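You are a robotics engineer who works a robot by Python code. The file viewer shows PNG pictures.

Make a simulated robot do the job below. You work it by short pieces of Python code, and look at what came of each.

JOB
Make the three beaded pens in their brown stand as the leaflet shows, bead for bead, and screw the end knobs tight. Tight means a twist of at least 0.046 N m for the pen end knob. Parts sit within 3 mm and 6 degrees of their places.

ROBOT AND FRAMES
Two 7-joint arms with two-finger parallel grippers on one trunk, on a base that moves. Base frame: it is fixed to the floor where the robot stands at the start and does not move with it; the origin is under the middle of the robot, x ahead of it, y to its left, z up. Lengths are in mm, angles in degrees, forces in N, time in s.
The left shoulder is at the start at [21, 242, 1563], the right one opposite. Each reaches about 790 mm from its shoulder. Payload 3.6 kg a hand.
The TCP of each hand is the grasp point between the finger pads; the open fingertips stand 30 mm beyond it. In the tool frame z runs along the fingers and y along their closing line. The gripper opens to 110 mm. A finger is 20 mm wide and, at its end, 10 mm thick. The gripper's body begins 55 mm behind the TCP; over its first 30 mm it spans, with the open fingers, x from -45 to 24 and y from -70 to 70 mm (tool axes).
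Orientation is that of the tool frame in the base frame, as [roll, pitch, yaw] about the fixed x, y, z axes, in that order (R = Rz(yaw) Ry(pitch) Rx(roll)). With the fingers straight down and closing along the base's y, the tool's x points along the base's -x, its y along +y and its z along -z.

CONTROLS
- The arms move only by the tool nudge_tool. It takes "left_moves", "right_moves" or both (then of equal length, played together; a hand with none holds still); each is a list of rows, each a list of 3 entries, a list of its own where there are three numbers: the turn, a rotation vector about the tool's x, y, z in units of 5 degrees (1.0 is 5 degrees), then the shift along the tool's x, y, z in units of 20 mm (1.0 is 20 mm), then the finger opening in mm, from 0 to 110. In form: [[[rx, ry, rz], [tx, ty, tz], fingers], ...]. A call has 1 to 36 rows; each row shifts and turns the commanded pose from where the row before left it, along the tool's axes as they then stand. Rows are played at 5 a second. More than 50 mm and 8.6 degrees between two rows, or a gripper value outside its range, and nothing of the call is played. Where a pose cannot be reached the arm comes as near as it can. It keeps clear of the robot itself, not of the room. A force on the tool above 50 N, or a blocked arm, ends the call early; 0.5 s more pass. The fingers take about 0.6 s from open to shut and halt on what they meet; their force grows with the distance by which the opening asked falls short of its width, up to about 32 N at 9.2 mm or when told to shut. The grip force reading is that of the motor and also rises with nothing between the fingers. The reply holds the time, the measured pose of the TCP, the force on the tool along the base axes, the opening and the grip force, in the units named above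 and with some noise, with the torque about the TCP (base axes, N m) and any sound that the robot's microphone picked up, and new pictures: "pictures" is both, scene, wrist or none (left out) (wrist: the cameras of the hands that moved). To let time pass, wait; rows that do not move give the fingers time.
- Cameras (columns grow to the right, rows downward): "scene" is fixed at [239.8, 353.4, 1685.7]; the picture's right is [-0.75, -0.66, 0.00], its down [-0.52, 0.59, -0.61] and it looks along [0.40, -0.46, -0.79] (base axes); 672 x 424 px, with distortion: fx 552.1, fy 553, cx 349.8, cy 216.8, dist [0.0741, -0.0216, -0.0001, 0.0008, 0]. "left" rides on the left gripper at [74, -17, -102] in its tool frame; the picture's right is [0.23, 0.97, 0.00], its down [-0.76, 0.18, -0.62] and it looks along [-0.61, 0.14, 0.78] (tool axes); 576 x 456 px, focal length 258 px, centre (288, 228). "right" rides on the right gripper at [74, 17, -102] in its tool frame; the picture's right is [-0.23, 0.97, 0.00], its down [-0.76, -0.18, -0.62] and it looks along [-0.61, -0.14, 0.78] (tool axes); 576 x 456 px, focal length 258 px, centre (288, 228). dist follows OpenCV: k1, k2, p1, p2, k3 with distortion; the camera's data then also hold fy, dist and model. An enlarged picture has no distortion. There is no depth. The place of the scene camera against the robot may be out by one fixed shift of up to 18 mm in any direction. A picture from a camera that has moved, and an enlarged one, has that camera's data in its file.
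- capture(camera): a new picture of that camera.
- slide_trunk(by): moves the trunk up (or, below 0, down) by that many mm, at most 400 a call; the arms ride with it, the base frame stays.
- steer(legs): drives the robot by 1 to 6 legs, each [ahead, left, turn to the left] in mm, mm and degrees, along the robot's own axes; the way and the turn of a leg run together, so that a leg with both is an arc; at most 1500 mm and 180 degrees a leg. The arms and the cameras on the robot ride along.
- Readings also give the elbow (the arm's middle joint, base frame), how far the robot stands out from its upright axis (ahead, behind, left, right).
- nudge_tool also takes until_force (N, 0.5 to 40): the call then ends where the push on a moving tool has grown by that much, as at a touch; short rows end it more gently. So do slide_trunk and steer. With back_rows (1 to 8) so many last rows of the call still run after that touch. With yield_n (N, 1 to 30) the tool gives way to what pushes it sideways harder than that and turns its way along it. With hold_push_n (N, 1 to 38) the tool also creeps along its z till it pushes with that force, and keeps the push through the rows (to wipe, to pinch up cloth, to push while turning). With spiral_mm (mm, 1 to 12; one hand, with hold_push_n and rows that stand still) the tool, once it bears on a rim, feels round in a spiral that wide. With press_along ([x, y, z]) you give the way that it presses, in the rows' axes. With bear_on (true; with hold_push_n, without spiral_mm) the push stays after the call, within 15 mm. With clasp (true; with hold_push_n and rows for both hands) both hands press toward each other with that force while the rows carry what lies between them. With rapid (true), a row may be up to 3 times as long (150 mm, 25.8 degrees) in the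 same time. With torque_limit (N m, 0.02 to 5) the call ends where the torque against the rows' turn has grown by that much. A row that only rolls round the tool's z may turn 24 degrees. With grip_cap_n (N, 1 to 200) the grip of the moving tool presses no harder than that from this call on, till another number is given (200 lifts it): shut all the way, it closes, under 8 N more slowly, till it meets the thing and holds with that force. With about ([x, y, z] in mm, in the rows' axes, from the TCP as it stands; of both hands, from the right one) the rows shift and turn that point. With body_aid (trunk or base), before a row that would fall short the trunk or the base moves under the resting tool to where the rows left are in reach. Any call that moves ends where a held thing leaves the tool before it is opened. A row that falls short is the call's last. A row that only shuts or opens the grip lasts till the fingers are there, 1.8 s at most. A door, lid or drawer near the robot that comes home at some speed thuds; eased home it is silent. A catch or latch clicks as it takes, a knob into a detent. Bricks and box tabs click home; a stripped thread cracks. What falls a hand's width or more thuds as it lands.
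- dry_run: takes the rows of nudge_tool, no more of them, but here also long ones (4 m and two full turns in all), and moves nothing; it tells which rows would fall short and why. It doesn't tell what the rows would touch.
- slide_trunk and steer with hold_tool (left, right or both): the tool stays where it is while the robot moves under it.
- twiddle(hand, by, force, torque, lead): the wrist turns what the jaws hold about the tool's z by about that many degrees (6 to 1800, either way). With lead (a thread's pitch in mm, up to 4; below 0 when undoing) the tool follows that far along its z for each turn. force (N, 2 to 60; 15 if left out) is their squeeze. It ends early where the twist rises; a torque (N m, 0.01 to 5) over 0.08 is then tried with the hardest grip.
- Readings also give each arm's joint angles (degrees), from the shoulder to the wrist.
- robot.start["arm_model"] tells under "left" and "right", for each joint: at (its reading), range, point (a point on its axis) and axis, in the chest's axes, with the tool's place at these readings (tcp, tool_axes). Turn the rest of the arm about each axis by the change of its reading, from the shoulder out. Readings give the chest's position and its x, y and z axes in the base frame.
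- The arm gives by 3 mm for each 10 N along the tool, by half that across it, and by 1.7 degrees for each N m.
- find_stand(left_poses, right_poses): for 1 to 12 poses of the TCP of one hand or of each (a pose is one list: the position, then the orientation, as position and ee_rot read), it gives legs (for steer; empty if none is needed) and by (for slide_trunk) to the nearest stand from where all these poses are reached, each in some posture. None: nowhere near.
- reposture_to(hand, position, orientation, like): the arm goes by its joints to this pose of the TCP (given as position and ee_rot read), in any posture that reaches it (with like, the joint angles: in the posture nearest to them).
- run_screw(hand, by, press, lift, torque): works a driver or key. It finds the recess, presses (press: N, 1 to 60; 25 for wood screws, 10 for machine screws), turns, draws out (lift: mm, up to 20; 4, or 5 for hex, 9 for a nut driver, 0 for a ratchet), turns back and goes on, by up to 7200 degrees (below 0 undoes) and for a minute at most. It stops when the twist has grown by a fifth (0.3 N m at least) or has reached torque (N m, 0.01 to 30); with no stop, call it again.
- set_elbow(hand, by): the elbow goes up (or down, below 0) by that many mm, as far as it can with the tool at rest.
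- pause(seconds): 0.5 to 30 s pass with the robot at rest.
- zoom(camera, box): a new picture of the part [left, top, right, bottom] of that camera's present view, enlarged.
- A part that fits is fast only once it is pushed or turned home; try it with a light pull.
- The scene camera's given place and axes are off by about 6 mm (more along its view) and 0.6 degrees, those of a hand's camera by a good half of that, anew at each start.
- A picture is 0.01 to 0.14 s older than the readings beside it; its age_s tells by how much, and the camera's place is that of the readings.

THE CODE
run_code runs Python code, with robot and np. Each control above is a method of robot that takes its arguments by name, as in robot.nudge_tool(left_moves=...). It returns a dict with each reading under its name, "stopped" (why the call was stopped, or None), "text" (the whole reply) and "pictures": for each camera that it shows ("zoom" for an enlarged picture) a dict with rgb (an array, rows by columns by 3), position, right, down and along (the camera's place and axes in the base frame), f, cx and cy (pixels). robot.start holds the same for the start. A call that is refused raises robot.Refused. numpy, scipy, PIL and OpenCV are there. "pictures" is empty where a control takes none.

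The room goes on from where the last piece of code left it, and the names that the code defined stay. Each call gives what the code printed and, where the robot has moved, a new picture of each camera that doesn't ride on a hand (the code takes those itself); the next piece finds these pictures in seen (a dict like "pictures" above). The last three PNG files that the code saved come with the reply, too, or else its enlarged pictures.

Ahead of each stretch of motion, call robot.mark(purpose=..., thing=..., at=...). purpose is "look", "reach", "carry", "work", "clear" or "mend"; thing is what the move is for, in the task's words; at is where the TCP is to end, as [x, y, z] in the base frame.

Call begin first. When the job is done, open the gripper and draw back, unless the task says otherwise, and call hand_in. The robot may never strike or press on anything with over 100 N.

Request:
begin()

```text
The code runs in /workdir/runs/start0.
clock: 0.0
left_position: [335.3, 100.0, 1056.5]
left_ee_rot: [-180.0, 0.0, -180.0]
left_force: [-0.4, 1.2, 0.3]
left_wrist_torque: [0.02, 0.03, 0.04]
left_finger_gap: 110.0
left_grip_force: 0.1
left_joint angles: [5.3, 0.0, -26.8, 89.4, 40.7, -115.3, 65.1]
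left_elbow: [76.0, 226.5, 1257.4]
right_position: [447.6, -253.0, 1161.6]
right_ee_rot: [-180.0, -0.1, 180.0]
right_force: [0.0, -0.5, 0.3]
right_wrist_torque: [0.01, 0.01, -0.01]
right_finger_gap: 110.1
right_grip_force: 0.1
right_joint angles: [24.1, -11.4, 15.1, 86.8, 111.5, 136.6, 113.7]
right_elbow: [169.0, -187.8, 1293.6]
trunk travel left (down, up): [-676.0, 87.0]
robot x, y, heading: [-1.0, 1.1, -0.3]
stands out: [504.0, 281.0, 303.0, 322.0]
chest position: [0.9, 0.3, 1564.2]
chest axes: [[1.0, 0.0, -0.0022], [0.0, 1.0, 0.0], [0.0022, 0.0, 1.0]]
at 0 s; pictures: scene
```

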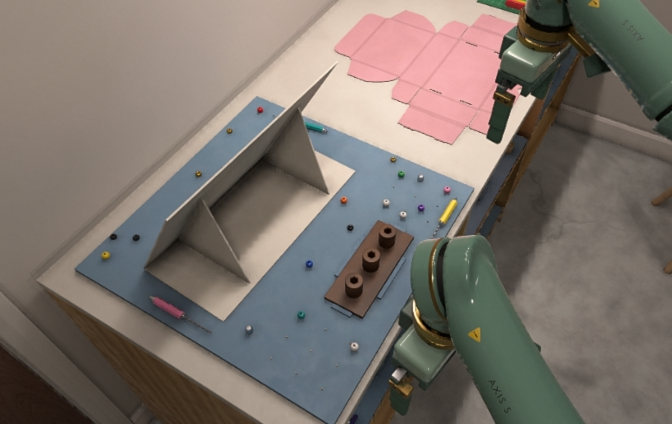

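```python
from PIL import Image
import json
print(robot.start.keys())
print(json.dumps(robot.start['arm_model']))
def sv(p,name,scale=1):
    im=Image.fromarray(p['rgb'])
    if scale!=1: im=im.resize((int(im.width*scale),int(im.height*scale)),Image.LANCZOS)
    im.save(name)
r=robot.capture(camera='left'); print(r['text']); L0=r['pictures']['left']; sv(L0,'l0.png',2)
r=robot.capture(camera='right'); R0=r['pictures']['right']; sv(R0,'r0.png',2)
r=robot.capture(camera='scene'); S0=r['pictures']['scene']; sv(S0,'s0.png',2)
print({k:v for k,v in S0.items() if k!='rgb'})
print({k:v for k,v in L0.items() if k!='rgb'})
print({k:v for k,v in R0.items() if k!='rgb'})
```

```text
dict_keys(['stopped', 'text', 'clock', 'left_position', 'left_ee_rot', 'left_force', 'left_wrist_torque', 'left_finger_gap', 'left_grip_force', 'left_joint angles', 'left_elbow', 'right_position', 'right_ee_rot', 'right_force', 'right_wrist_torque', 'right_finger_gap', 'right_grip_force', 'right_joint angles', 'right_elbow', 'trunk travel left (down, up)', 'robot x, y, heading', 'stands out', 'chest position', 'chest axes', 'pictures', 'arm_model'])
{"left": {"at": [5.32, 0.02, -26.77, 89.38, 40.66, -115.3, 65.14], "range": [[-66.0, 170.0], [-23.0, 147.0], [-147.0, 147.0], [2.0, 144.0], [-164.0, 164.0], [-164.0, 164.0], [-172.0, 172.0]], "point": [[19.5, 173.7, 0.3], [19.5, 241.7, 0.3], [28.2, 241.8, -92.9], [74.4, 228.7, -308.0], [158.9, 187.3, -330.4], [333.2, 99.1, -316.3], [333.3, 99.1, -371.3]], "axis": [[0.0, -1.0, 0.0], [0.9957, 0.0, 0.093], [-0.093, -0.0003, 0.9957], [-0.4485, -0.8928, -0.0421], [-0.8899, 0.4504, -0.0721], [-0.7867, -0.3641, 0.4985], [-0.0021, -0.0001, 1.0]], "slides": [false, false, false, false, false, false, false], "tcp": [333.6, 99.1, -506.3], "tool_axes": [[-1.0, 0.0, -0.0021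], [0.0, 1.0, 0.0001], [0.0021, 0.0001, -1.0]]}, "right": {"at": [24.07, -11.36, 15.09, 86.83, 111.49, 136.64, 113.7], "range": [[-66.0, 170.0], [-23.0, 147.0], [-147.0, 147.0], [2.0, 144.0], [-164.0, 164.0], [-164.0, 164.0], [-172.0, 172.0]], "point": [[19.5, -173.6, 0.3], [19.5, -241.7, 0.3], [57.0, -223.2, -83.5], [170.7, -187.7, -268.9], [266.0, -204.0, -268.1], [446.7, -251.8, -209.9], [446.9, -251.8, -264.9]], "axis": [[0.0, -1.0, 0.0], [-0.9129, 0.0, -0.4082], [0.4002, 0.1969, -0.895], [-0.16, -0.9466, -0.2798], [0.9231, -0.2439, 0.2973], [0.7942, 0.3481, -0.4981], [0.0026, 0.0002, -1.0]], "slides": [false, false, false, false, false, false, false], "tcp": [447.2, -251.7, -399.9], "tool_axes": [[-1.0, 0.0001, -0.0026], [0.0001, 1.0, 0.0002], [0.0026, 0.0002, -1.0]]}}
taken
{'position': array([ 239.8,  353.4, 1685.7]), 'right': array([-0.7531, -0.6579,  0.    ]), 'down': array([-0.5198,  0.595 , -0.613 ]), 'along': array([ 0.4033, -0.4617, -0.79  ]), 'f': 552.1, 'cx': 349.8, 'cy': 216.8, 'fy': 553.0, 'dist': array([ 0.0741, -0.0216, -0.0001,  0.0008,  0.    ]), 'model': 'radial', 'age_s': 0.021}
{'position': array([ 260.7,   80.5, 1156.1]), 'right': array([-2.270e-01,  9.739e-01, -3.000e-04]), 'down': array([0.7619, 0.1778, 0.6228]), 'along': array([ 0.6066,  0.1411, -0.7824]), 'f': 258.5, 'cx': 288.0, 'cy': 228.0, 'age_s': 0.024}
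{'position': array([ 373.1, -234.8, 1263.5]), 'right': array([ 2.271e-01,  9.738e-01, -8.000e-04]), 'down': array([ 0.7611, -0.1771,  0.6239]), 'along': array([ 0.6075, -0.1423, -0.7815]), 'f': 258.5, 'cx': 288.0, 'cy': 228.0, 'age_s': 0.02}
at 0 s; pictures: l0.png, r0.png, s0.png
```

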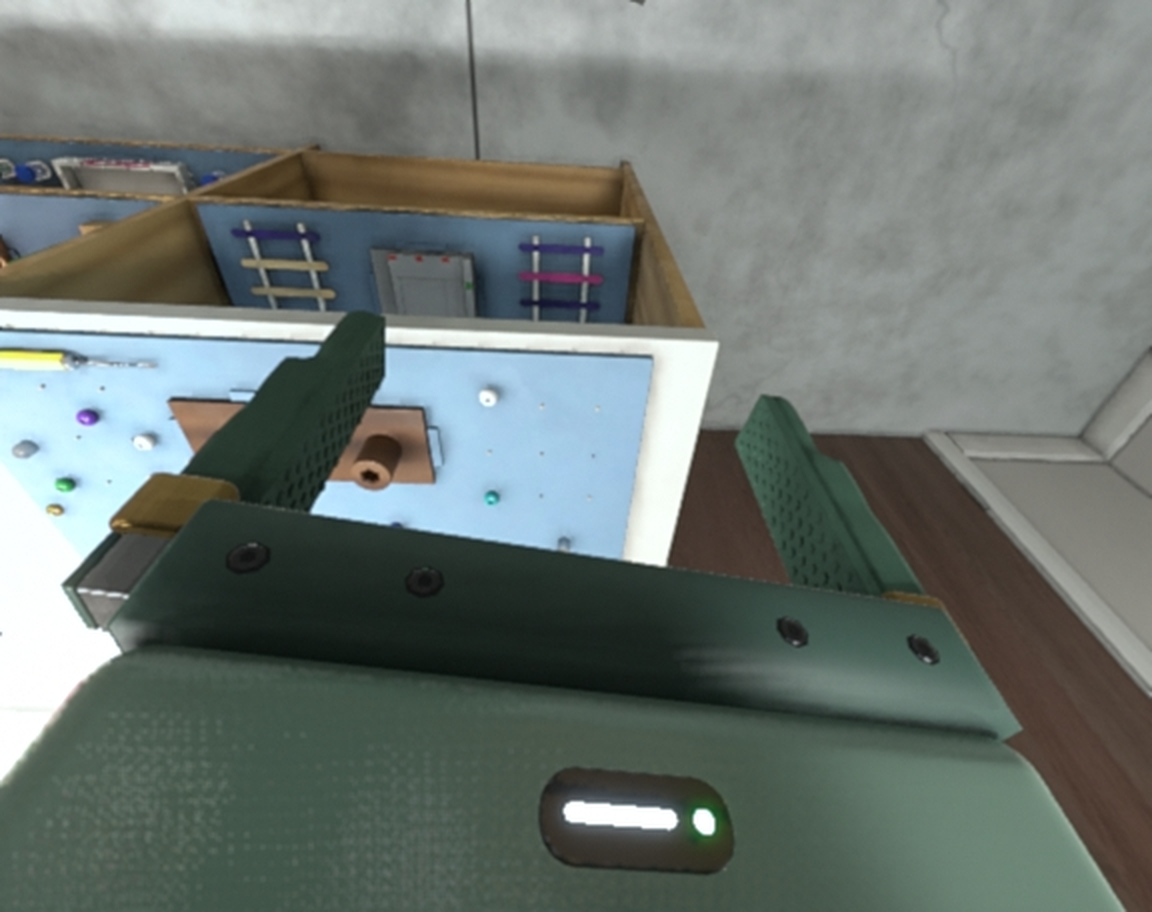

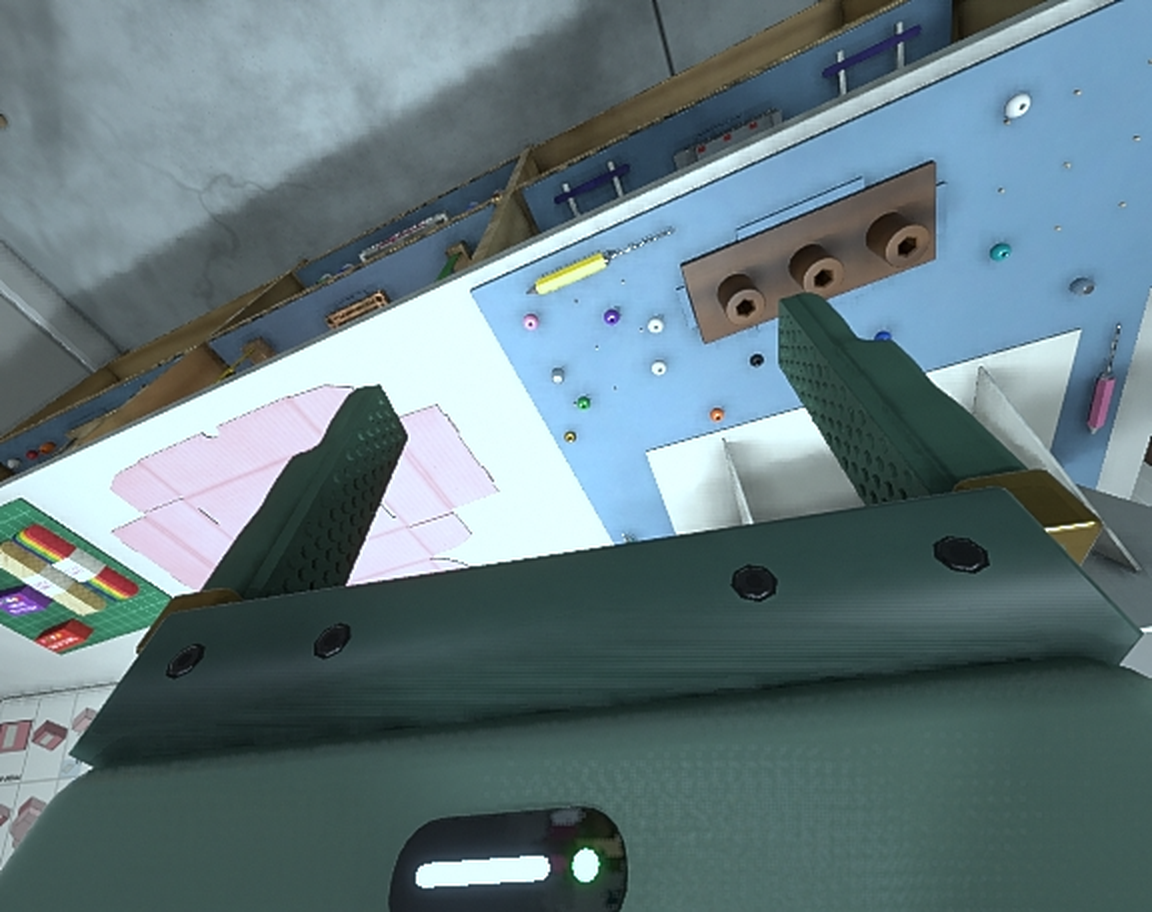

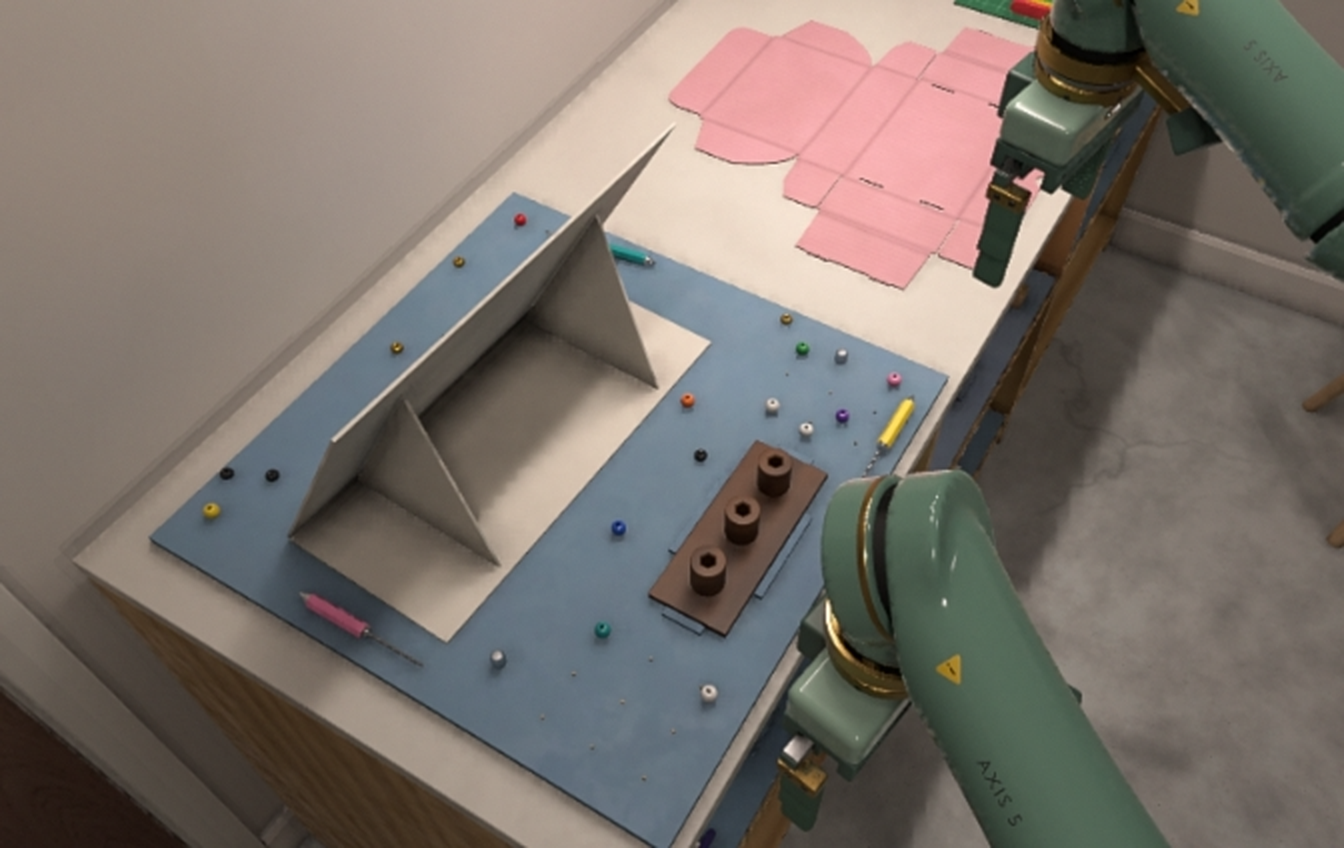

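```python
def Z(cam,box,name=None,scale=1):
    r=robot.zoom(camera=cam,box=list(box)); p=r['pictures']['zoom']
    if name: sv(p,name,scale)
    return p
z1=Z('scene',[310,130,490,280],'z1.png'); print(z1['rgb'].shape,{k:v for k,v in z1.items() if k!='rgb'})
z2=Z('scene',[60,200,260,360],'z2.png')
z3=Z('scene',[170,50,370,210],'z3.png')
```

```text
(422, 672, 3) {'position': array([ 239.8,  353.4, 1685.7]), 'right': array([-0.7531, -0.6579,  0.    ]), 'down': array([-0.5198,  0.595 , -0.613 ]), 'along': array([ 0.4033, -0.4617, -0.79  ]), 'f': 1560.1, 'cx': 195.1, 'cy': 244.2, 'age_s': 0.021}
at 0 s; pictures: z1.png, z2.png, z3.png
```

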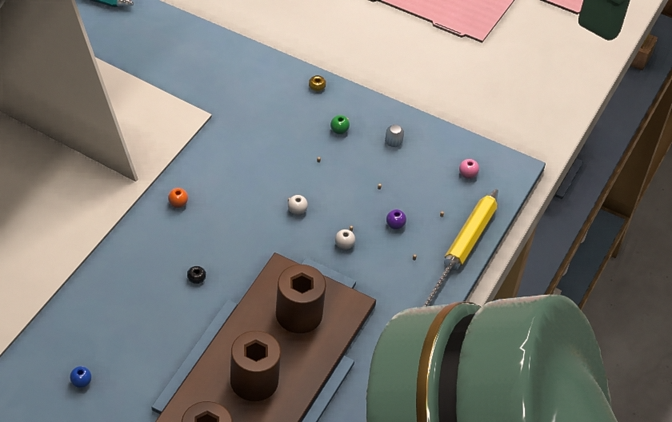

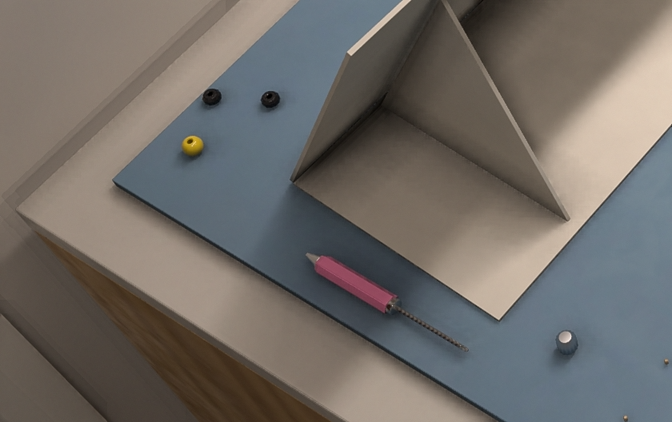

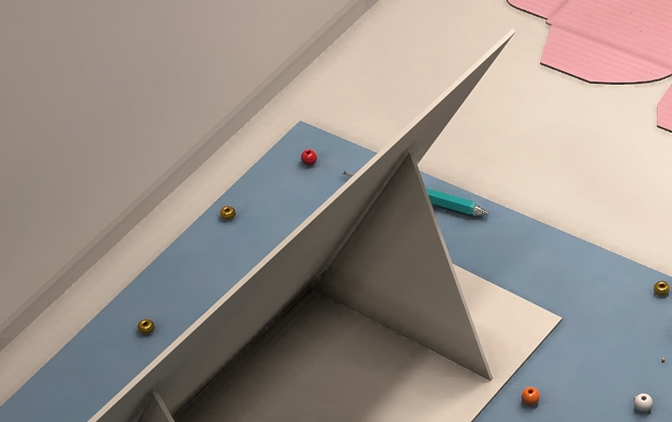

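```python
import cv2
from scipy.spatial.transform import Rotation as Rot
np.set_printoptions(precision=1,suppress=True,linewidth=150)
def ray(p,u,v):
    f=p['f']; fy=p.get('fy',f)
    if p.get('dist') is not None and np.any(p['dist']):
        K=np.array([[f,0,p['cx']],[0,fy,p['cy']],[0,0,1.]])
        x,y=cv2.undistortPoints(np.array([[[u,v]]],float),K,np.array(p['dist'],float))[0,0]
    else:
        x=(u-p['cx'])/f; y=(v-p['cy'])/fy
    d=np.array(p['along'])+x*np.array(p['right'])+y*np.array(p['down'])
    return np.array(p['position'],float),d/np.linalg.norm(d)
def onz(p,u,v,z):
    o,d=ray(p,u,v); return o+d*(z-o[2])/d[2]
def proj(p,X):
    X=np.array(X,float)-p['position']
    x=X@p['right']/(X@p['along']); y=X@p['down']/(X@p['along'])
    if p.get('dist') is not None and np.any(p['dist']):
        k1,k2,p1,p2,k3=p['dist']; r2=x*x+y*y; s=1+k1*r2+k2*r2*r2+k3*r2**3
        x,y=x*s+2*p1*x*y+p2*(r2+2*x*x), y*s+p1*(r2+2*y*y)+2*p2*x*y
    return np.array([p['cx']+p['f']*x,p['cy']+p.get('fy',p['f'])*y])
def tri(*obs):
    A=np.zeros((3,3));b=np.zeros(3);rs=[]
    for p,u,v in obs:
        o,d=ray(p,u,v); M=np.eye(3)-np.outer(d,d); A+=M;b+=M@o; rs.append((o,M))
    X=np.linalg.solve(A,b)
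    return X,[round(float(np.linalg.norm(M@(X-o))),1) for o,M in rs]
h=lambda p,u,v:(p,u/2-0.25,v/2-0.25)
print('white far-left',tri(h(S0,709,692),h(L0,488,397),h(R0,1018,104)))
print('teal',tri(h(S0,603,630),h(L0,491,497),h(R0,1001,252)))
print('purple',tri(h(S0,842,416),h(L0,87,417),h(R0,612,317)))
print('green',tri(h(S0,802,348),h(L0,65,484),h(R0,583,403)))
print('socket L',tri(h(S0,707,561),h(L0,371,475),h(R0,907,246)))
print('mat corner',tri(h(S0,948,376),h(R0,471,290)))
print('base corner',tri(h(S0,711,342),h(R0,646,449)))
print('base corner',tri(h(S0,448,641),h(R0,1081,329)))
print('leaflet corner',tri(h(S0,291,538),h(R0,1140,570)))
```

```text
white far-left (array([481.4,  57.8, 829. ]), [13.0, 7.6, 6.4])
teal (array([588.9,  74.3, 824.6]), [13.1, 8.1, 5.5])
purple (array([ 577.2, -250.9,  819.3]), [14.4, 6.8, 8.6])
green (array([ 665.8, -299.2,  814.1]), [15.0, 5.9, 9.8])
socket L (array([553.2, -19.6, 858.3]), [13.6, 7.9, 6.6])
mat corner (array([ 520.4, -357.4,  841.1]), [10.9, 10.9])
base corner (array([ 738. , -242.6,  823.3]), [12.7, 12.7])
base corner (array([682.5, 164.2, 828.1]), [9.3, 9.3])
leaflet corner (array([832.5, 192.4, 940. ]), [32.0, 32.0])
at 0 s; pictures: none, as the robot has not moved
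```

```python
zr1=Z('right',[235,105,385,225],'zr1.png'); print(zr1['rgb'].shape,zr1['f'])
zr2=Z('right',[335,65,485,185],'zr2.png')
zr3=Z('right',[456,25,576,225],'zr3.png'); print(zr3['rgb'].shape,zr3['f'])
```

```text
(456, 576, 3) 982.5
(456, 576, 3) 589.5
at 0 s; pictures: zr1.png, zr2.png, zr3.png
```

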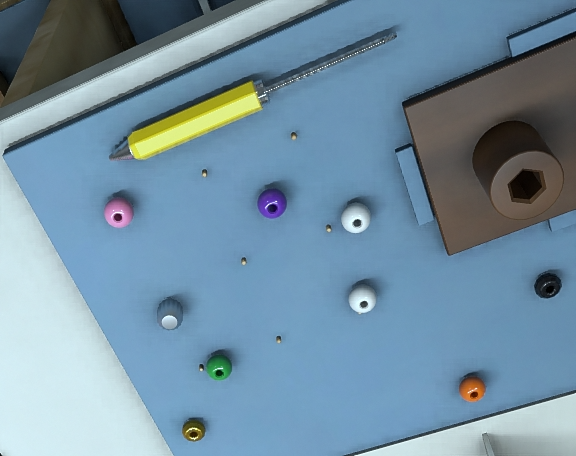

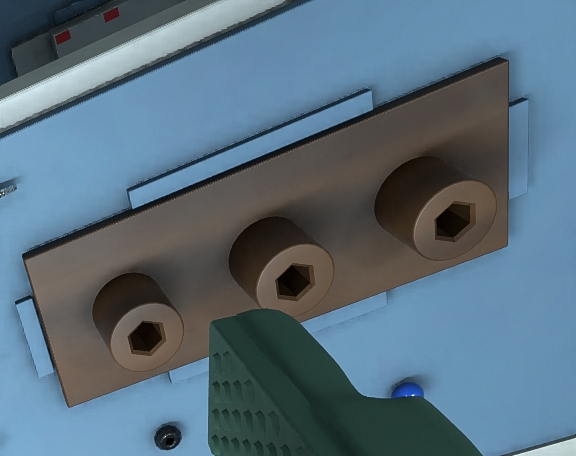

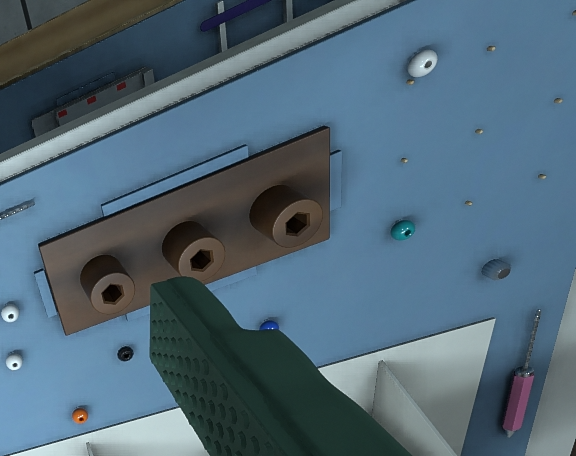

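```python
zl1=Z('left',[0,150,150,270],'zl1.png')
zl2=Z('left',[165,165,335,290],'zl2.png')
z4=Z('scene',[230,250,400,420],'z4.png')
```

```text
at 0 s; pictures: zl1.png, zl2.png, z4.png
```

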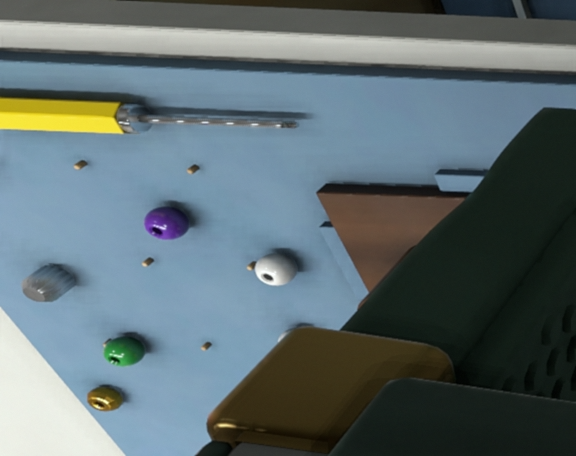

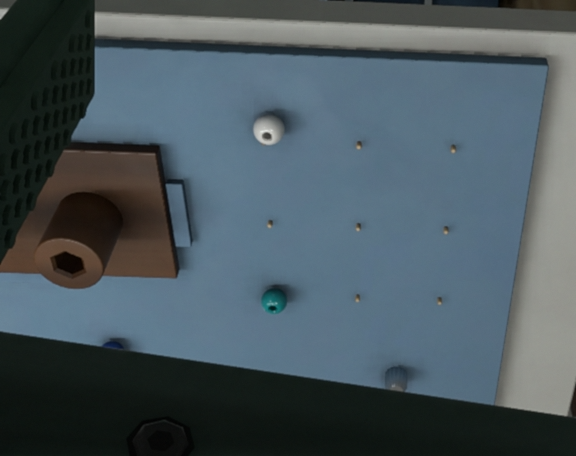

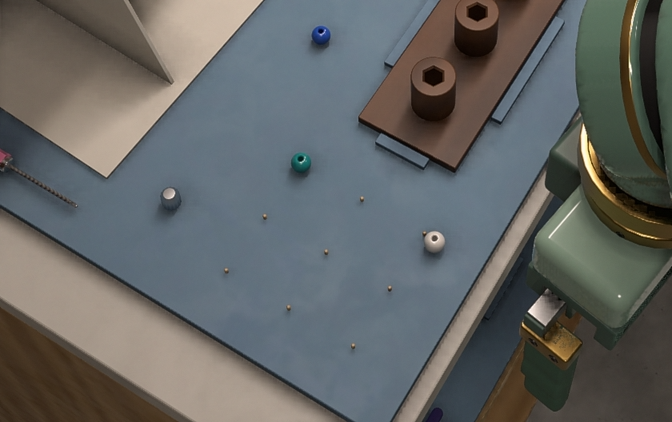

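```python
from scipy.optimize import least_squares
obs={
'gold1':[('S',z1,317,83),('R',zr1,194,431),('L',zl1,105,398)],
'green':[('S',z1,340,124),('R',zr1,219.5,367),('L',zl1,124,351)],
'knob1':[('S',z1,395,135),('R',zr1,170,314),('L',zl1,48,283)],
'pink':[('S',z1,469,168),('R',zr1,119,212)],
'whiteA':[('S',z1,297,204),('R',zr1,362,298.5)],
'whiteB':[('S',z1,345,239),('R',zr1,355.5,217),('L',zl1,276,269)],
'purple':[('S',z1,396,218),('R',zr1,272,203),('L',zl1,166.5,223)],
'orange':[('S',z1,177.5,197),('R',zr1,472,388.5),('R',zr3,80,416)],
'black1':[('S',z1,196,274),('R',zr1,547,285),('R',zr2,168,437)],
'sockR':[('S',z1,302,283),('R',zr1,526,186),('R',zr2,147,338)],
'sockM':[('S',z1,255.5,350.5),('R',zr2,295,281),('S',z4,477,12)],
'sockL':[('S',z4,433.5,75),('R',zr2,455,221),('L',zl2,69,263)],
'matFR':[('S',z1,545,163),('R',zr1,4,153)],
'p1':[('S',z1,318.5,159.5),('R',zr1,279,339),('L',zl1,206.5,346)],
'p2':[('S',z1,379.5,186),('R',zr1,243.5,261),('L',zl1,148,262)],
'p3':[('S',z1,442,214),('R',zr1,204.5,173.5),('L',zl1,80.5,165)],
'p4':[('S',z1,414,257.5),('R',zr1,294,136),('L',zl1,193,169)],
'whiteC':[('S',z4,434.5,241.5),('R',zr3,423,63),('L',zl2,269,129)],
'teal':[('S',z4,301,161.5),('R',zr3,403,230),('L',zl2,274,300)],
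'knob2':[('S',z4,170.5,198),('R',zr3,496,269),('L',zl2,396,380)],
'q1':[('S',z4,362,199),('R',zr3,404.5,160.5),('L',zl2,269.5,224)],
'q2':[('S',z4,326,252),('R',zr3,479,131),('L',zl2,358.5,227)],
'q3':[('S',z4,288.5,308),('R',zr3,557.5,101),('L',zl2,446,230)],
'q4':[('S',z4,264.5,216),('R',zr3,469,203),('L',zl2,357.5,298)],
'q5':[('S',z4,226.5,270.5),('R',zr3,542,176.5),('L',zl2,439.5,300.5)],
'q6':[('S',z4,389.5,288.5),('R',zr3,491,48.5),('L',zl2,359,145.5)],
'q7':[('S',z4,353,346),('L',zl2,453.5,148.5)],
'baseNL':[('S',z4,107,177),('R',zr3,495,318)],
'standNL':[('S',z4,456,166),('R',zr2,508,64),('L',zl2,160,152)],
}
def adj(p,t,w):
    q=dict(p); R=Rot.from_rotvec(np.radians(w)).as_matrix()
    q['position']=np.array(p['position'])+t
    for k in('right','down','along'): q[k]=R@np.array(p[k])
    return q
names=list(obs)
X0=np.array([tri(*[o[1:] for o in obs[n]])[0] for n in names])
ci={'S':0,'R':1,'L':2}
def res(x):
    c=x[:18].reshape(3,6); X=x[18:].reshape(-1,3); r=[]
    for n,P in zip(names,X):
        for k,p,u,v in obs[n]:
            r+=list((proj(adj(p,c[ci[k],:3],c[ci[k],3:]),P)-[u,v])/0.8)
    r+=list(c[0,:3]/12)+list(c[0,3:]/0.5)+list(c[1,:3]/2.2)+list(c[1,3:]/0.3)+list(c[2,:3]/2.2)+list(c[2,3:]/0.3)
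    return np.array(r)
s=least_squares(res,np.r_[np.zeros(18),X0.ravel()],loss='soft_l1')
cal=s.x[:18].reshape(3,6); print(np.round(cal,2).tolist(), np.sqrt(np.mean(s.fun**2)))
P0=dict(zip(names,s.x[18:].reshape(-1,3)))
for n in names: print(n,P0[n])
SC=lambda p: adj(p,cal[0,:3],cal[0,3:])
```

```text
[[-0.2, 13.84, -6.28, -0.06, 0.58, -0.39], [3.66, 0.12, -2.97, -0.16, -0.14, 0.07], [-3.61, -0.44, 4.26, 0.05, -0.15, -0.18]] 0.6388099128165904
gold1 [ 697.3 -316.6  815.6]
green [ 657.4 -292.9  818.2]
knob1 [ 620.4 -310.7  818. ]
pink [ 561.  -320.6  818.2]
whiteA [ 634.6 -213.4  816.6]
whiteB [ 589.6 -210.7  817.4]
purple [ 573.3 -248.6  817.8]
orange [ 702.8 -162.2  816.9]
black1 [ 649.4 -120.7  814. ]
sockR [ 574.4 -139.   853.3]
sockM [563.4 -78.  852.8]
sockL [552.3 -17.5 853.3]
matFR [ 523.6 -365.9  812.2]
p1 [ 650.6 -259.   813.4]
p2 [ 602.1 -268.1  813.2]
p3 [ 553.5 -276.9  813.4]
p4 [ 545.5 -232.9  813.1]
whiteC [482.6  62.1 816.7]
teal [590.3  77.8 816.3]
knob2 [638.2 155.2 815.9]
q1 [541.7  69.1 812.2]
q2 [533.8 113.3 811.7]
q3 [526.1 157.2 811.3]
q4 [582.5 121.8 812.1]
q5 [574.4 165.7 811.8]
q6 [485.2 104.5 811.8]
q7 [477.2 148.5 811.6]
baseNL [684.5 172.1 812.6]
standNL [508.6  13.  815.6]
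at 0 s; pictures: none, as the robot has not moved
```

```python
Z2=SC(z2);Z3=SC(z3);Z4=SC(z4);Z1=SC(z1);SS=SC(S0)
for n,p,u,v,z in [('yellow',Z2,192.5,146,817),('black2',Z2,212,96,814),('black3',Z2,270,99,814),('matFL',Z2,114,182,810),('tableFL',Z2,20,212,806),
 ('leaf bottom L',Z2,292,180,812),('pink tip',Z2,306,256,815),('pink barrel end',Z2,392,303,816),('pink rod end',Z2,468,350,814),('base NL',Z2,499,319,812),('gusset L foot',Z2,569,218,812),
 ('red',Z3,309,157,817),('gold2',Z3,228,213,814),('gold3',Z3,146,327,814),('mat farR',Z3,301,122,810),('teal tip',Z3,489,213,815),('teal rod end',Z3,343,173,814),('base NR',Z3,561,318,812),('gusset R foot',Z3,491,379,812),('gusset R back',Z3,318,288,812),
 ('blue',Z1,80,377,817),('yel tip',Z1,497,189,815),('yel barrel end',Z1,452,262,816)]:
    print(n,onz(p,u,v,z))
for z in range(950,1100,20):
    print(z,onz(Z2,348,52,z),onz(Z3,514,32,z),onz(Z2,442,0,z),onz(Z3,411,150,z))
print('table front',onz(SS,*(np.array([948,376])/2),810),onz(SS,*(np.array([1070,200])/2),806),onz(SS,*(np.array([690,845])/2),806))
print('table back',onz(SS,*(np.array([680,5])/2),806),onz(SS,*(np.array([75,562])/2),806))
za=Z('scene',[0,0,340,300],'za.png')
zb=Z('scene',[0,250,270,424],'zb.png')
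```

```text
yellow [945.3 224.4 817. ]
black2 [973.9 189.5 814. ]
black3 [940.3 163.8 814. ]
matFL [966.4 276.2 810. ]
tableFL [996.9 331.5 806. ]
leaf bottom L [873.6 194.9 812. ]
pink tip [815.5 225.8 815. ]
pink barrel end [744.4 210.7 816. ]
pink rod end [682.6 199.8 814. ]
base NL [685.3 171.8 812. ]
gusset L foot [706.7  90.  812. ]
red [1022.5 -237.1  817. ]
gold2 [1025.7 -146.2  814. ]
gold3 [977.8 -17.8 814. ]
mat farR [1067.7 -269.3  810. ]
teal tip [ 860.3 -289.9  815. ]
teal rod end [ 988.5 -244.4  814. ]
base NR [ 739.4 -241.4  812. ]
gusset R foot [ 739. -158.  812.]
gusset R back [ 908.1 -137.1  812. ]
blue [651.   -6.1 817. ]
yel tip [ 535.8 -320.2  815. ]
yel barrel end [ 522.  -244.2  816. ]
950 [823.5 142.4 950. ] [ 886.3 -352.9  950. ] [811.9  76.9 950. ] [ 851.  -198.6  950. ]
970 [807.4 148.6 970. ] [ 868.5 -333.1  970. ] [796.2  84.9 970. ] [ 834.2 -183.1  970. ]
990 [791.4 154.7 990. ] [ 850.8 -313.4  990. ] [780.5  92.9 990. ] [ 817.4 -167.6  990. ]
1010 [ 775.4  160.9 1010. ] [ 833.1 -293.7 1010. ] [ 764.8  100.8 1010. ] [ 800.7 -152.1 1010. ]
1030 [ 759.4  167.1 1030. ] [ 815.4 -273.9 1030. ] [ 749.1  108.8 1030. ] [ 783.9 -136.6 1030. ]
1050 [ 743.4  173.2 1050. ] [ 797.6 -254.2 1050. ] [ 733.4  116.7 1050. ] [ 767.2 -121.  1050. ]
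1070 [ 727.4  179.4 1070. ] [ 779.9 -234.4 1070. ] [ 717.7  124.7 1070. ] [ 750.4 -105.5 1070. ]
1090 [ 711.4  185.6 1090. ] [ 762.2 -214.7 1090. ] [ 702.   132.7 1090. ] [ 733.6  -90.  1090. ]
table front [ 524.9 -367.6  810. ] [ 568.4 -694.   806. ] [416.7 161.9 806. ]
table back [1183.5 -697.3  806. ] [997.6 331.7 806. ]
at 0 s; pictures: za.png, zb.png
```

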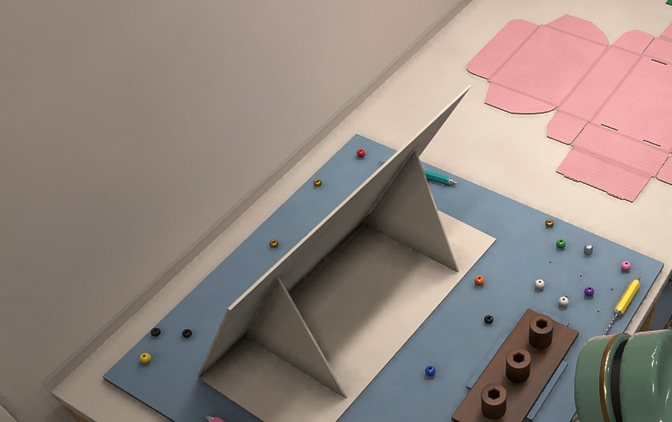

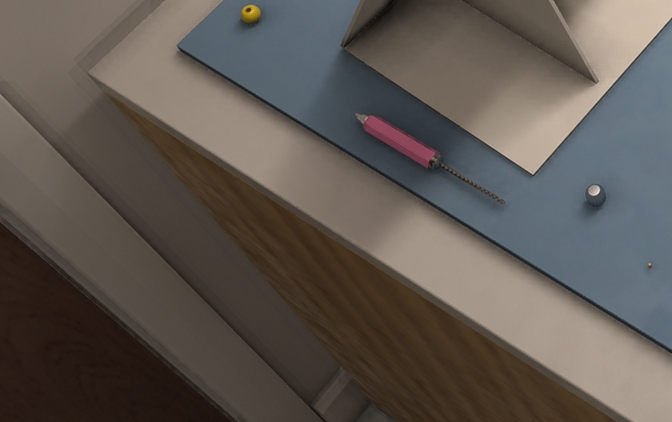

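```python
def Rm(e): return Rot.from_euler('xyz',e,degrees=True).as_matrix()
def eul(R): return Rot.from_matrix(R).as_euler('xyz',degrees=True)
def Rz(a): return Rot.from_euler('z',a,degrees=True).as_matrix()
def Ry(a): return Rot.from_euler('y',a,degrees=True).as_matrix()
def Rx(a): return Rot.from_euler('x',a,degrees=True).as_matrix()
D0=np.diag([-1.,1,-1])
def ori(yaw,tilt=0): return Rz(yaw)@Ry(-tilt)@D0   # tilt>0: fingers point ahead
def pose(p,R): return [list(map(float,p)),list(map(float,eul(R)))]
def fs(l=None,r=None):
    kw={}
    if l: kw['left_poses']=[[*a,*b] for a,b in l]
    if r: kw['right_poses']=[[*a,*b] for a,b in r]
    try:
        x=robot.find_stand(**kw); return x['text'] if x else x
    except robot.Refused as e: return 'REF '+str(e)
print(ori(0,30)[:,2])
for n,p in [('gold2',[1025,-146,842]),('red',[1022,-237,842]),('gold3',[978,-18,842]),('yellow',[945,224,842]),('black2',[974,190,842]),('teal pen',[900,-277,842]),('sock',[563,-78,950])]:
    print(n,'R',fs(r=[pose(p,ori(10))]))
    print(n,'L',fs(l=[pose(p,ori(10))]))
```

```text
[ 0.5  0.  -0.9]
gold2 R legs: [[225.0, -300.0, 0.0], [0.0, 0.0, 60.0]]
by: -600.0
gold2 L legs: [[225.0, -300.0, 0.0], [0.0, 0.0, -30.0]]
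by: -600.0
red R legs: [[225.0, -300.0, 0.0], [0.0, 0.0, 60.0]]
by: -600.0
red L legs: [[225.0, -300.0, 0.0], [0.0, 0.0, -60.0]]
by: -600.0
gold3 R legs: [[450.0, 525.0, 0.0]]
by: -600.0
gold3 L legs: [[225.0, -300.0, 0.0], [0.0, 0.0, -30.0]]
by: -600.0
yellow R legs: [[450.0, 525.0, 0.0]]
by: -400.0
yellow L legs: [[150.0, 75.0, 0.0], [0.0, 0.0, -30.0]]
by: -600.0
black2 R legs: [[450.0, 525.0, 0.0]]
by: -400.0
black2 L legs: [[375.0, 525.0, 0.0], [0.0, 0.0, -60.0]]
by: -500.0
teal pen R legs: [[150.0, -150.0, 0.0], [0.0, 0.0, 30.0]]
by: -600.0
teal pen L legs: [[225.0, -300.0, 0.0], [0.0, 0.0, -30.0]]
by: -500.0
sock R legs: [[75.0, 0.0, 0.0]]
by: -300.0
sock L legs: [[75.0, -75.0, 0.0]]
by: -400.0
at 0 s; pictures: scene
```

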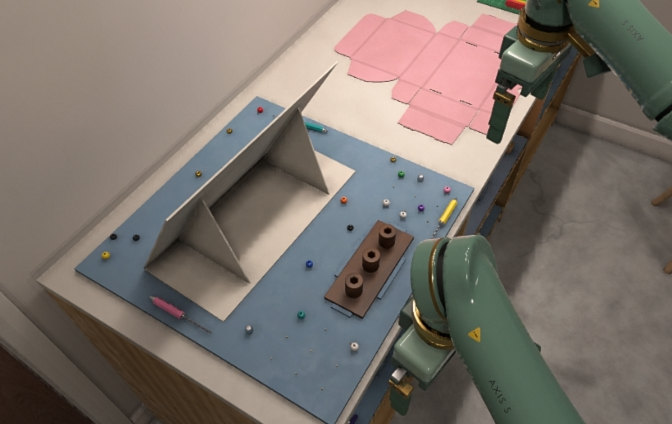

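```python
AM=robot.start['arm_model']
def fk(hand,q):
    m=AM[hand]; R=np.eye(3); t=np.zeros(3); pts=[]
    for i in range(7):
        a=np.array(m['axis'][i]); a/=np.linalg.norm(a); p=np.array(m['point'][i])
        pts.append(R@p+t)
        Ri=Rot.from_rotvec(a*np.radians(q[i]-m['at'][i])).as_matrix()
        t=R@(p-Ri@p)+t; R=R@Ri
    return R@np.array(m['tcp'])+t, R@np.array(m['tool_axes']).T, np.array(pts)
for hnd in('left','right'):
    m=AM[hnd]; P=np.array(m['point'])
    print(hnd,[np.linalg.norm(P[i+1]-P[i]).round(1) for i in range(6)], np.linalg.norm(P[3]-P[1]),np.linalg.norm(P[5]-P[3]))
    for e in (2,10,20,30,45,60,90,120,144):
        q=list(m['at']);q[3]=e; _,_,pts=fk(hnd,q); print(e,np.linalg.norm(pts[5]-pts[1]).round(),end='; ')
    print()
ST=dict(robot.start)
def cur(hand,st=None):
    st=st or ST
    return np.array(st[hand+'_position'],float),Rm(st[hand+'_ee_rot'])
def row_to(p0,R0,p1,R1,g):
    w=Rot.from_matrix(R0.T@R1).as_rotvec(degrees=True)
    return [list(map(float,w/5)),list(map(float,R0.T@(np.array(p1)-p0)/20)),float(g)]
p0,R0_=cur('right')
for x in (600,700,750,800,850):
    r=robot.dry_run(right_moves=[row_to(p0,R0_,[x,-242,1000],R0_,110)])
    print(x,r['text'])
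```

```text
left [np.float64(68.0), np.float64(93.6), np.float64(220.4), np.float64(96.7), np.float64(195.9), np.float64(55.0)] 313.4196866822504 289.5556768568007
2 601.0; 10 603.0; 20 601.0; 30 595.0; 45 577.0; 60 549.0; 90 466.0; 120 351.0; 144 242.0; 
right [np.float64(68.1), np.float64(93.7), np.float64(220.4), np.float64(96.7), np.float64(195.8), np.float64(55.0)] 313.4423072911504 289.42323680036475
2 601.0; 10 603.0; 20 601.0; 30 595.0; 45 577.0; 60 549.0; 90 466.0; 120 351.0; 144 242.0; 
600 right hand would fall short: row 1 (row 1: the arm is stretched; short by 89.0 mm and 0.0 degrees; the last pose is in reach with the trunk moved by -300.0 mm; with body_aid the robot looks for a place from which the rows are in reach)
700 right hand would fall short: row 1 (row 1: the arm is stretched; short by 172.0 mm and 0.0 degrees; the last pose is in reach with the trunk moved by -500.0 mm; with body_aid the robot looks for a place from which the rows are in reach)
750 right hand would fall short: row 1 (row 1: the arm is stretched; short by 216.0 mm and 0.0 degrees; no clear posture reaches the last pose from here; it does with the base 200.0 mm ahead and 0.0 to the left and the trunk moved by -300.0; with body_aid the robot looks for a place from which the rows are in reach)
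800 right hand would fall short: row 1 (row 1: the arm is stretched; short by 260.0 mm and 0.0 degrees; no clear posture reaches the last pose from here; it does with the base 200.0 mm ahead and 0.0 to the left and the trunk moved by -300.0; with body_aid the robot looks for a place from which the rows are in reach)
850 right hand would fall short: row 1 (row 1: the arm is stretched; short by 306.0 mm and 0.0 degrees; no clear posture reaches the last pose from here; it does with the base 300.0 mm ahead and 0.0 to the left and the trunk moved by -300.0; with body_aid the robot looks for a place from which the rows are in reach)
at 0 s; pictures: scene
```

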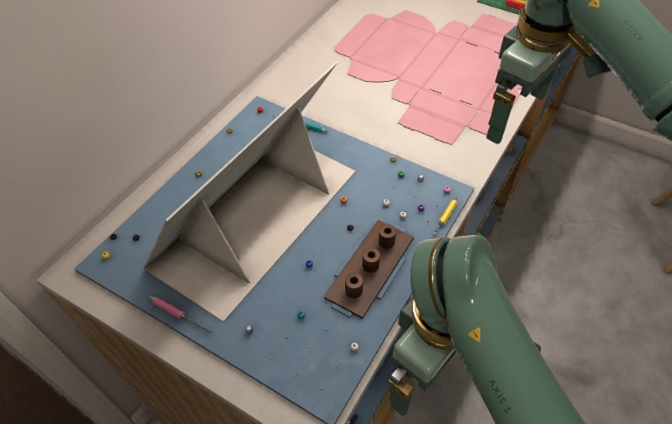

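```python
import re,time
def probe(x,z):
    t=robot.dry_run(right_moves=[row_to(p0,R0_,[x,-242,z],R0_,110)])['text']
    m=re.search(r'in reach with the trunk moved by (-?[\d.]+)',t)
    return m.group(1) if m else ('ok' if 'short' not in t else '-')
t0=time.time()
for z in (1000,850,700):
    print(z,[(x,probe(x,z)) for x in range(600,861,20)])
print(time.time()-t0)
```

```text
1000 [(600, '-300.0'), (620, '-350.0'), (640, '-300.0'), (660, '-350.0'), (680, '-400.0'), (700, '-500.0'), (720, '-600.0'), (740, '-'), (760, '-'), (780, '-'), (800, '-'), (820, '-'), (840, '-'), (860, '-')]
850 [(600, '-400.0'), (620, '-400.0'), (640, '-450.0'), (660, '-500.0'), (680, '-550.0'), (700, '-550.0'), (720, '-500.0'), (740, '-550.0'), (760, '-600.0'), (780, '-'), (800, '-'), (820, '-'), (840, '-'), (860, '-')]
700 [(600, '-450.0'), (620, '-500.0'), (640, '-500.0'), (660, '-550.0'), (680, '-550.0'), (700, '-600.0'), (720, '-600.0'), (740, '-650.0'), (760, '-600.0'), (780, '-650.0'), (800, '-'), (820, '-'), (840, '-'), (860, '-')]
13.935217142105103
at 0 s; pictures: scene
```

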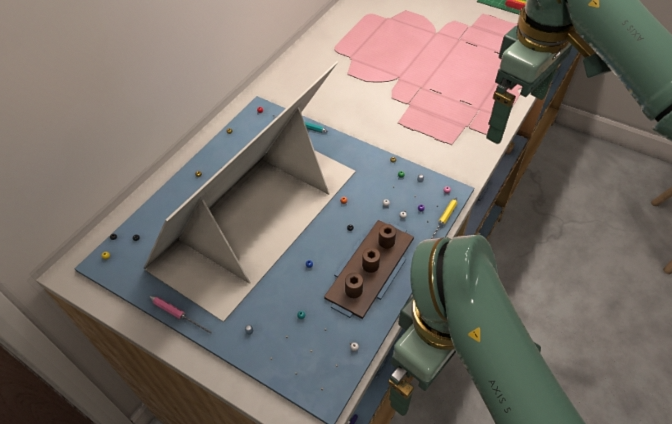

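```python
RC=lambda p: adj(p,cal[1,:3],cal[1,3:]); LC=lambda p: adj(p,cal[2,:3],cal[2,3:])
O=np.array([563.4,-78,0.]); ang=np.degrees(np.arctan2(22.1,121.5)); U=Rz(ang)[:,0]; V=Rz(ang)[:,1]; print(ang)
T=lambda p: Rz(-ang)@(np.array(p,float)-O)
B=lambda u,v,z: O+Rz(ang)@np.array([u,v,z],float)
for n,p,u,v,z in [('table corner',LC(L0),717,342,806),('table edge',LC(L0),5,310,806),('edge R',RC(R0),1110,0,806),('edge R',RC(R0),0,492,806),('shelf foot',LC(L0),625,162,60),('shelf foot',LC(L0),315,147,60),('dark',LC(L0),637,2,0),('dark',LC(L0),637,2,100)]:
    X=onz(p,u/2,v/2,z); print(n,X,T(X))
zz=Z('left',[230,0,400,130],'zz.png')
zs=Z('right',[352,100,472,170],'zs.png')
print(fs(r=[pose(B(305,-255,842),ori(20)),pose(B(0,0,975),ori(40))]))
print(fs(r=[pose(B(330,-100,1250),ori(190))]))
```

```text
10.308996231887123
table corner [403.8 221.7 806. ] [-103.4  323.4  806. ]
table edge [ 494.6 -284.9  806. ] [-104.7 -191.3  806. ]
edge R [435.6 111.3 806. ] [-91.9 209.1 806. ]
edge R [  631.7 -1004.5   806. ] [ -98.7 -923.8  806. ]
shelf foot [407.4 208.8  60. ] [-102.1  310.    60. ]
shelf foot [ 512.  -355.2   60. ] [-100.2 -263.6   60. ]
dark [182.5 168.6   0. ] [-330.6  310.7    0. ]
dark [189.  160.9 100. ] [-325.6  302.1  100. ]
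legs: [[150.0, -150.0, 0.0], [0.0, 0.0, 30.0]]
by: -600.0
legs: [[225.0, -300.0, 0.0], [0.0, 0.0, 90.0]]
by: 0.0
at 0 s; pictures: scene, zz.png, zs.png
```

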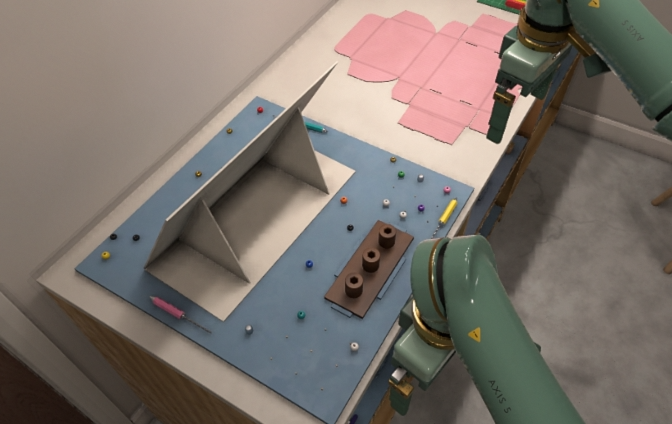

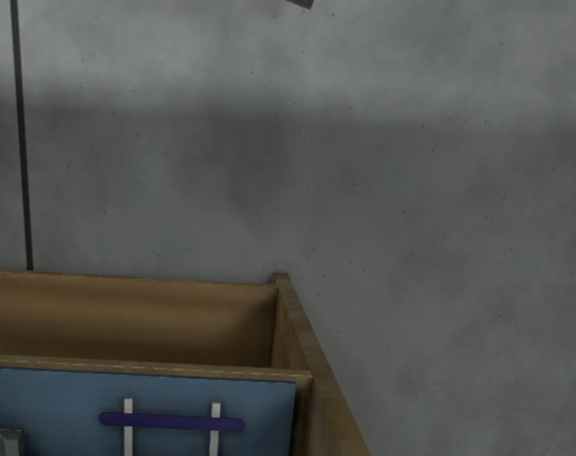

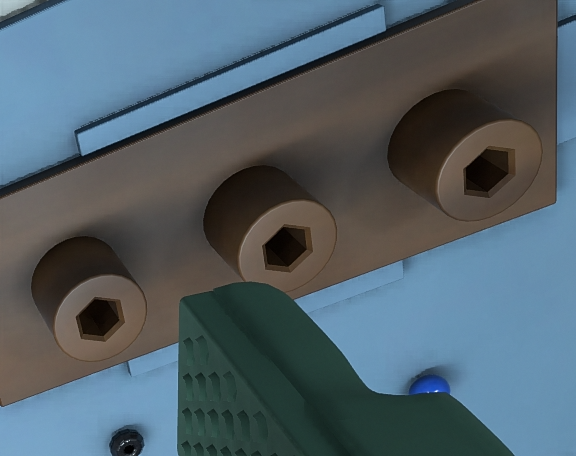

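```python
for u,v in [(1308,405),(1332,540),(1125,235),(1340,285)]:
    print('floor',onz(SS,u/2,v/2,0))
ZS=RC(zs)
for name,pts in [('L',[(474,150),(514,146),(516,171),(500,196),(463,197)]),('M',[(275,226),(309,222),(313,246),(293,271),(263,272),(262,249)]),('R',[(87,299),(119,299),(124,320),(109,341),(81,342),(76,319)])]:
    P=np.array([T(onz(ZS,u,v,853.2)) for u,v in pts]); print(name,P[:,:2].round(1).tolist())
# gripper body in tool frame
def camtool(p,hand,st):
    P,R=cur(hand,st); q=dict(p)
    q['position']=R.T@(np.array(p['position'])-P)
    for k in('right','down','along'): q[k]=R.T@np.array(p[k])
    return q
Lt=camtool(L0,'left',robot.start); Rt=camtool(R0,'right',robot.start)
print(Lt['position'],Rt['position'])
for u,v in [(207,502),(968,603),(110,632),(1018,730),(66,587),(125,655),(1020,755)]:
    print((u,v),[onz(Lt,u/2,v/2,z).round(0).tolist() for z in(-55,-65,-75)])
for u,v in [(383,318),(385,375),(760,395),(735,440),(350,312)]:
    print('tip',onz(Lt,u/2,v/2,30))
zf=Z('scene',[560,130,672,330],'zf.png')
```

```text
floor [  232.  -1440.1     0. ]
floor [   78.5 -1169.8     0. ]
floor [  723.3 -1648.8     0. ]
floor [  314.2 -1796.3    -0. ]
L [[-8.8, 57.3], [-5.1, 68.9], [3.3, 69.3], [9.7, 64.5], [5.3, 53.6]]
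M [[-8.9, -2.9], [-5.9, 7.4], [2.8, 7.7], [8.9, 0.7], [5.3, -8.6], [-2.8, -7.8]]
R [[-8.7, -64.4], [-4.4, -54.5], [3.7, -54.4], [9.3, -60.6], [5.8, -69.6], [-3.1, -69.4]]
[ 74.6 -19.5 -99.6] [  74.7   18.2 -101.8]
(207, 502) [[23.0, -53.0, -55.0], [35.0, -45.0, -65.0], [46.0, -38.0, -75.0]]
(968, 603) [[27.0, 49.0, -55.0], [37.0, 34.0, -65.0], [48.0, 18.0, -75.0]]
(110, 632) [[-9.0, -72.0, -55.0], [10.0, -61.0, -65.0], [28.0, -49.0, -75.0]]
(1018, 730) [[-6.0, 86.0, -55.0], [12.0, 62.0, -65.0], [30.0, 39.0, -75.0]]
(66, 587) [[1.0, -75.0, -55.0], [18.0, -62.0, -65.0], [34.0, -50.0, -75.0]]
(125, 655) [[-16.0, -72.0, -55.0], [5.0, -60.0, -65.0], [25.0, -49.0, -75.0]]
(1020, 755) [[-15.0, 95.0, -55.0], [5.0, 69.0, -65.0], [25.0, 43.0, -75.0]]
tip [  7.9 -56.4  30. ]
tip [ -9.5 -55.8  30. ]
tip [ 8.6 51.2 30. ]
tip [-8.4 50.8 30. ]
tip [  7.7 -64.8  30. ]
at 0 s; pictures: zf.png
```

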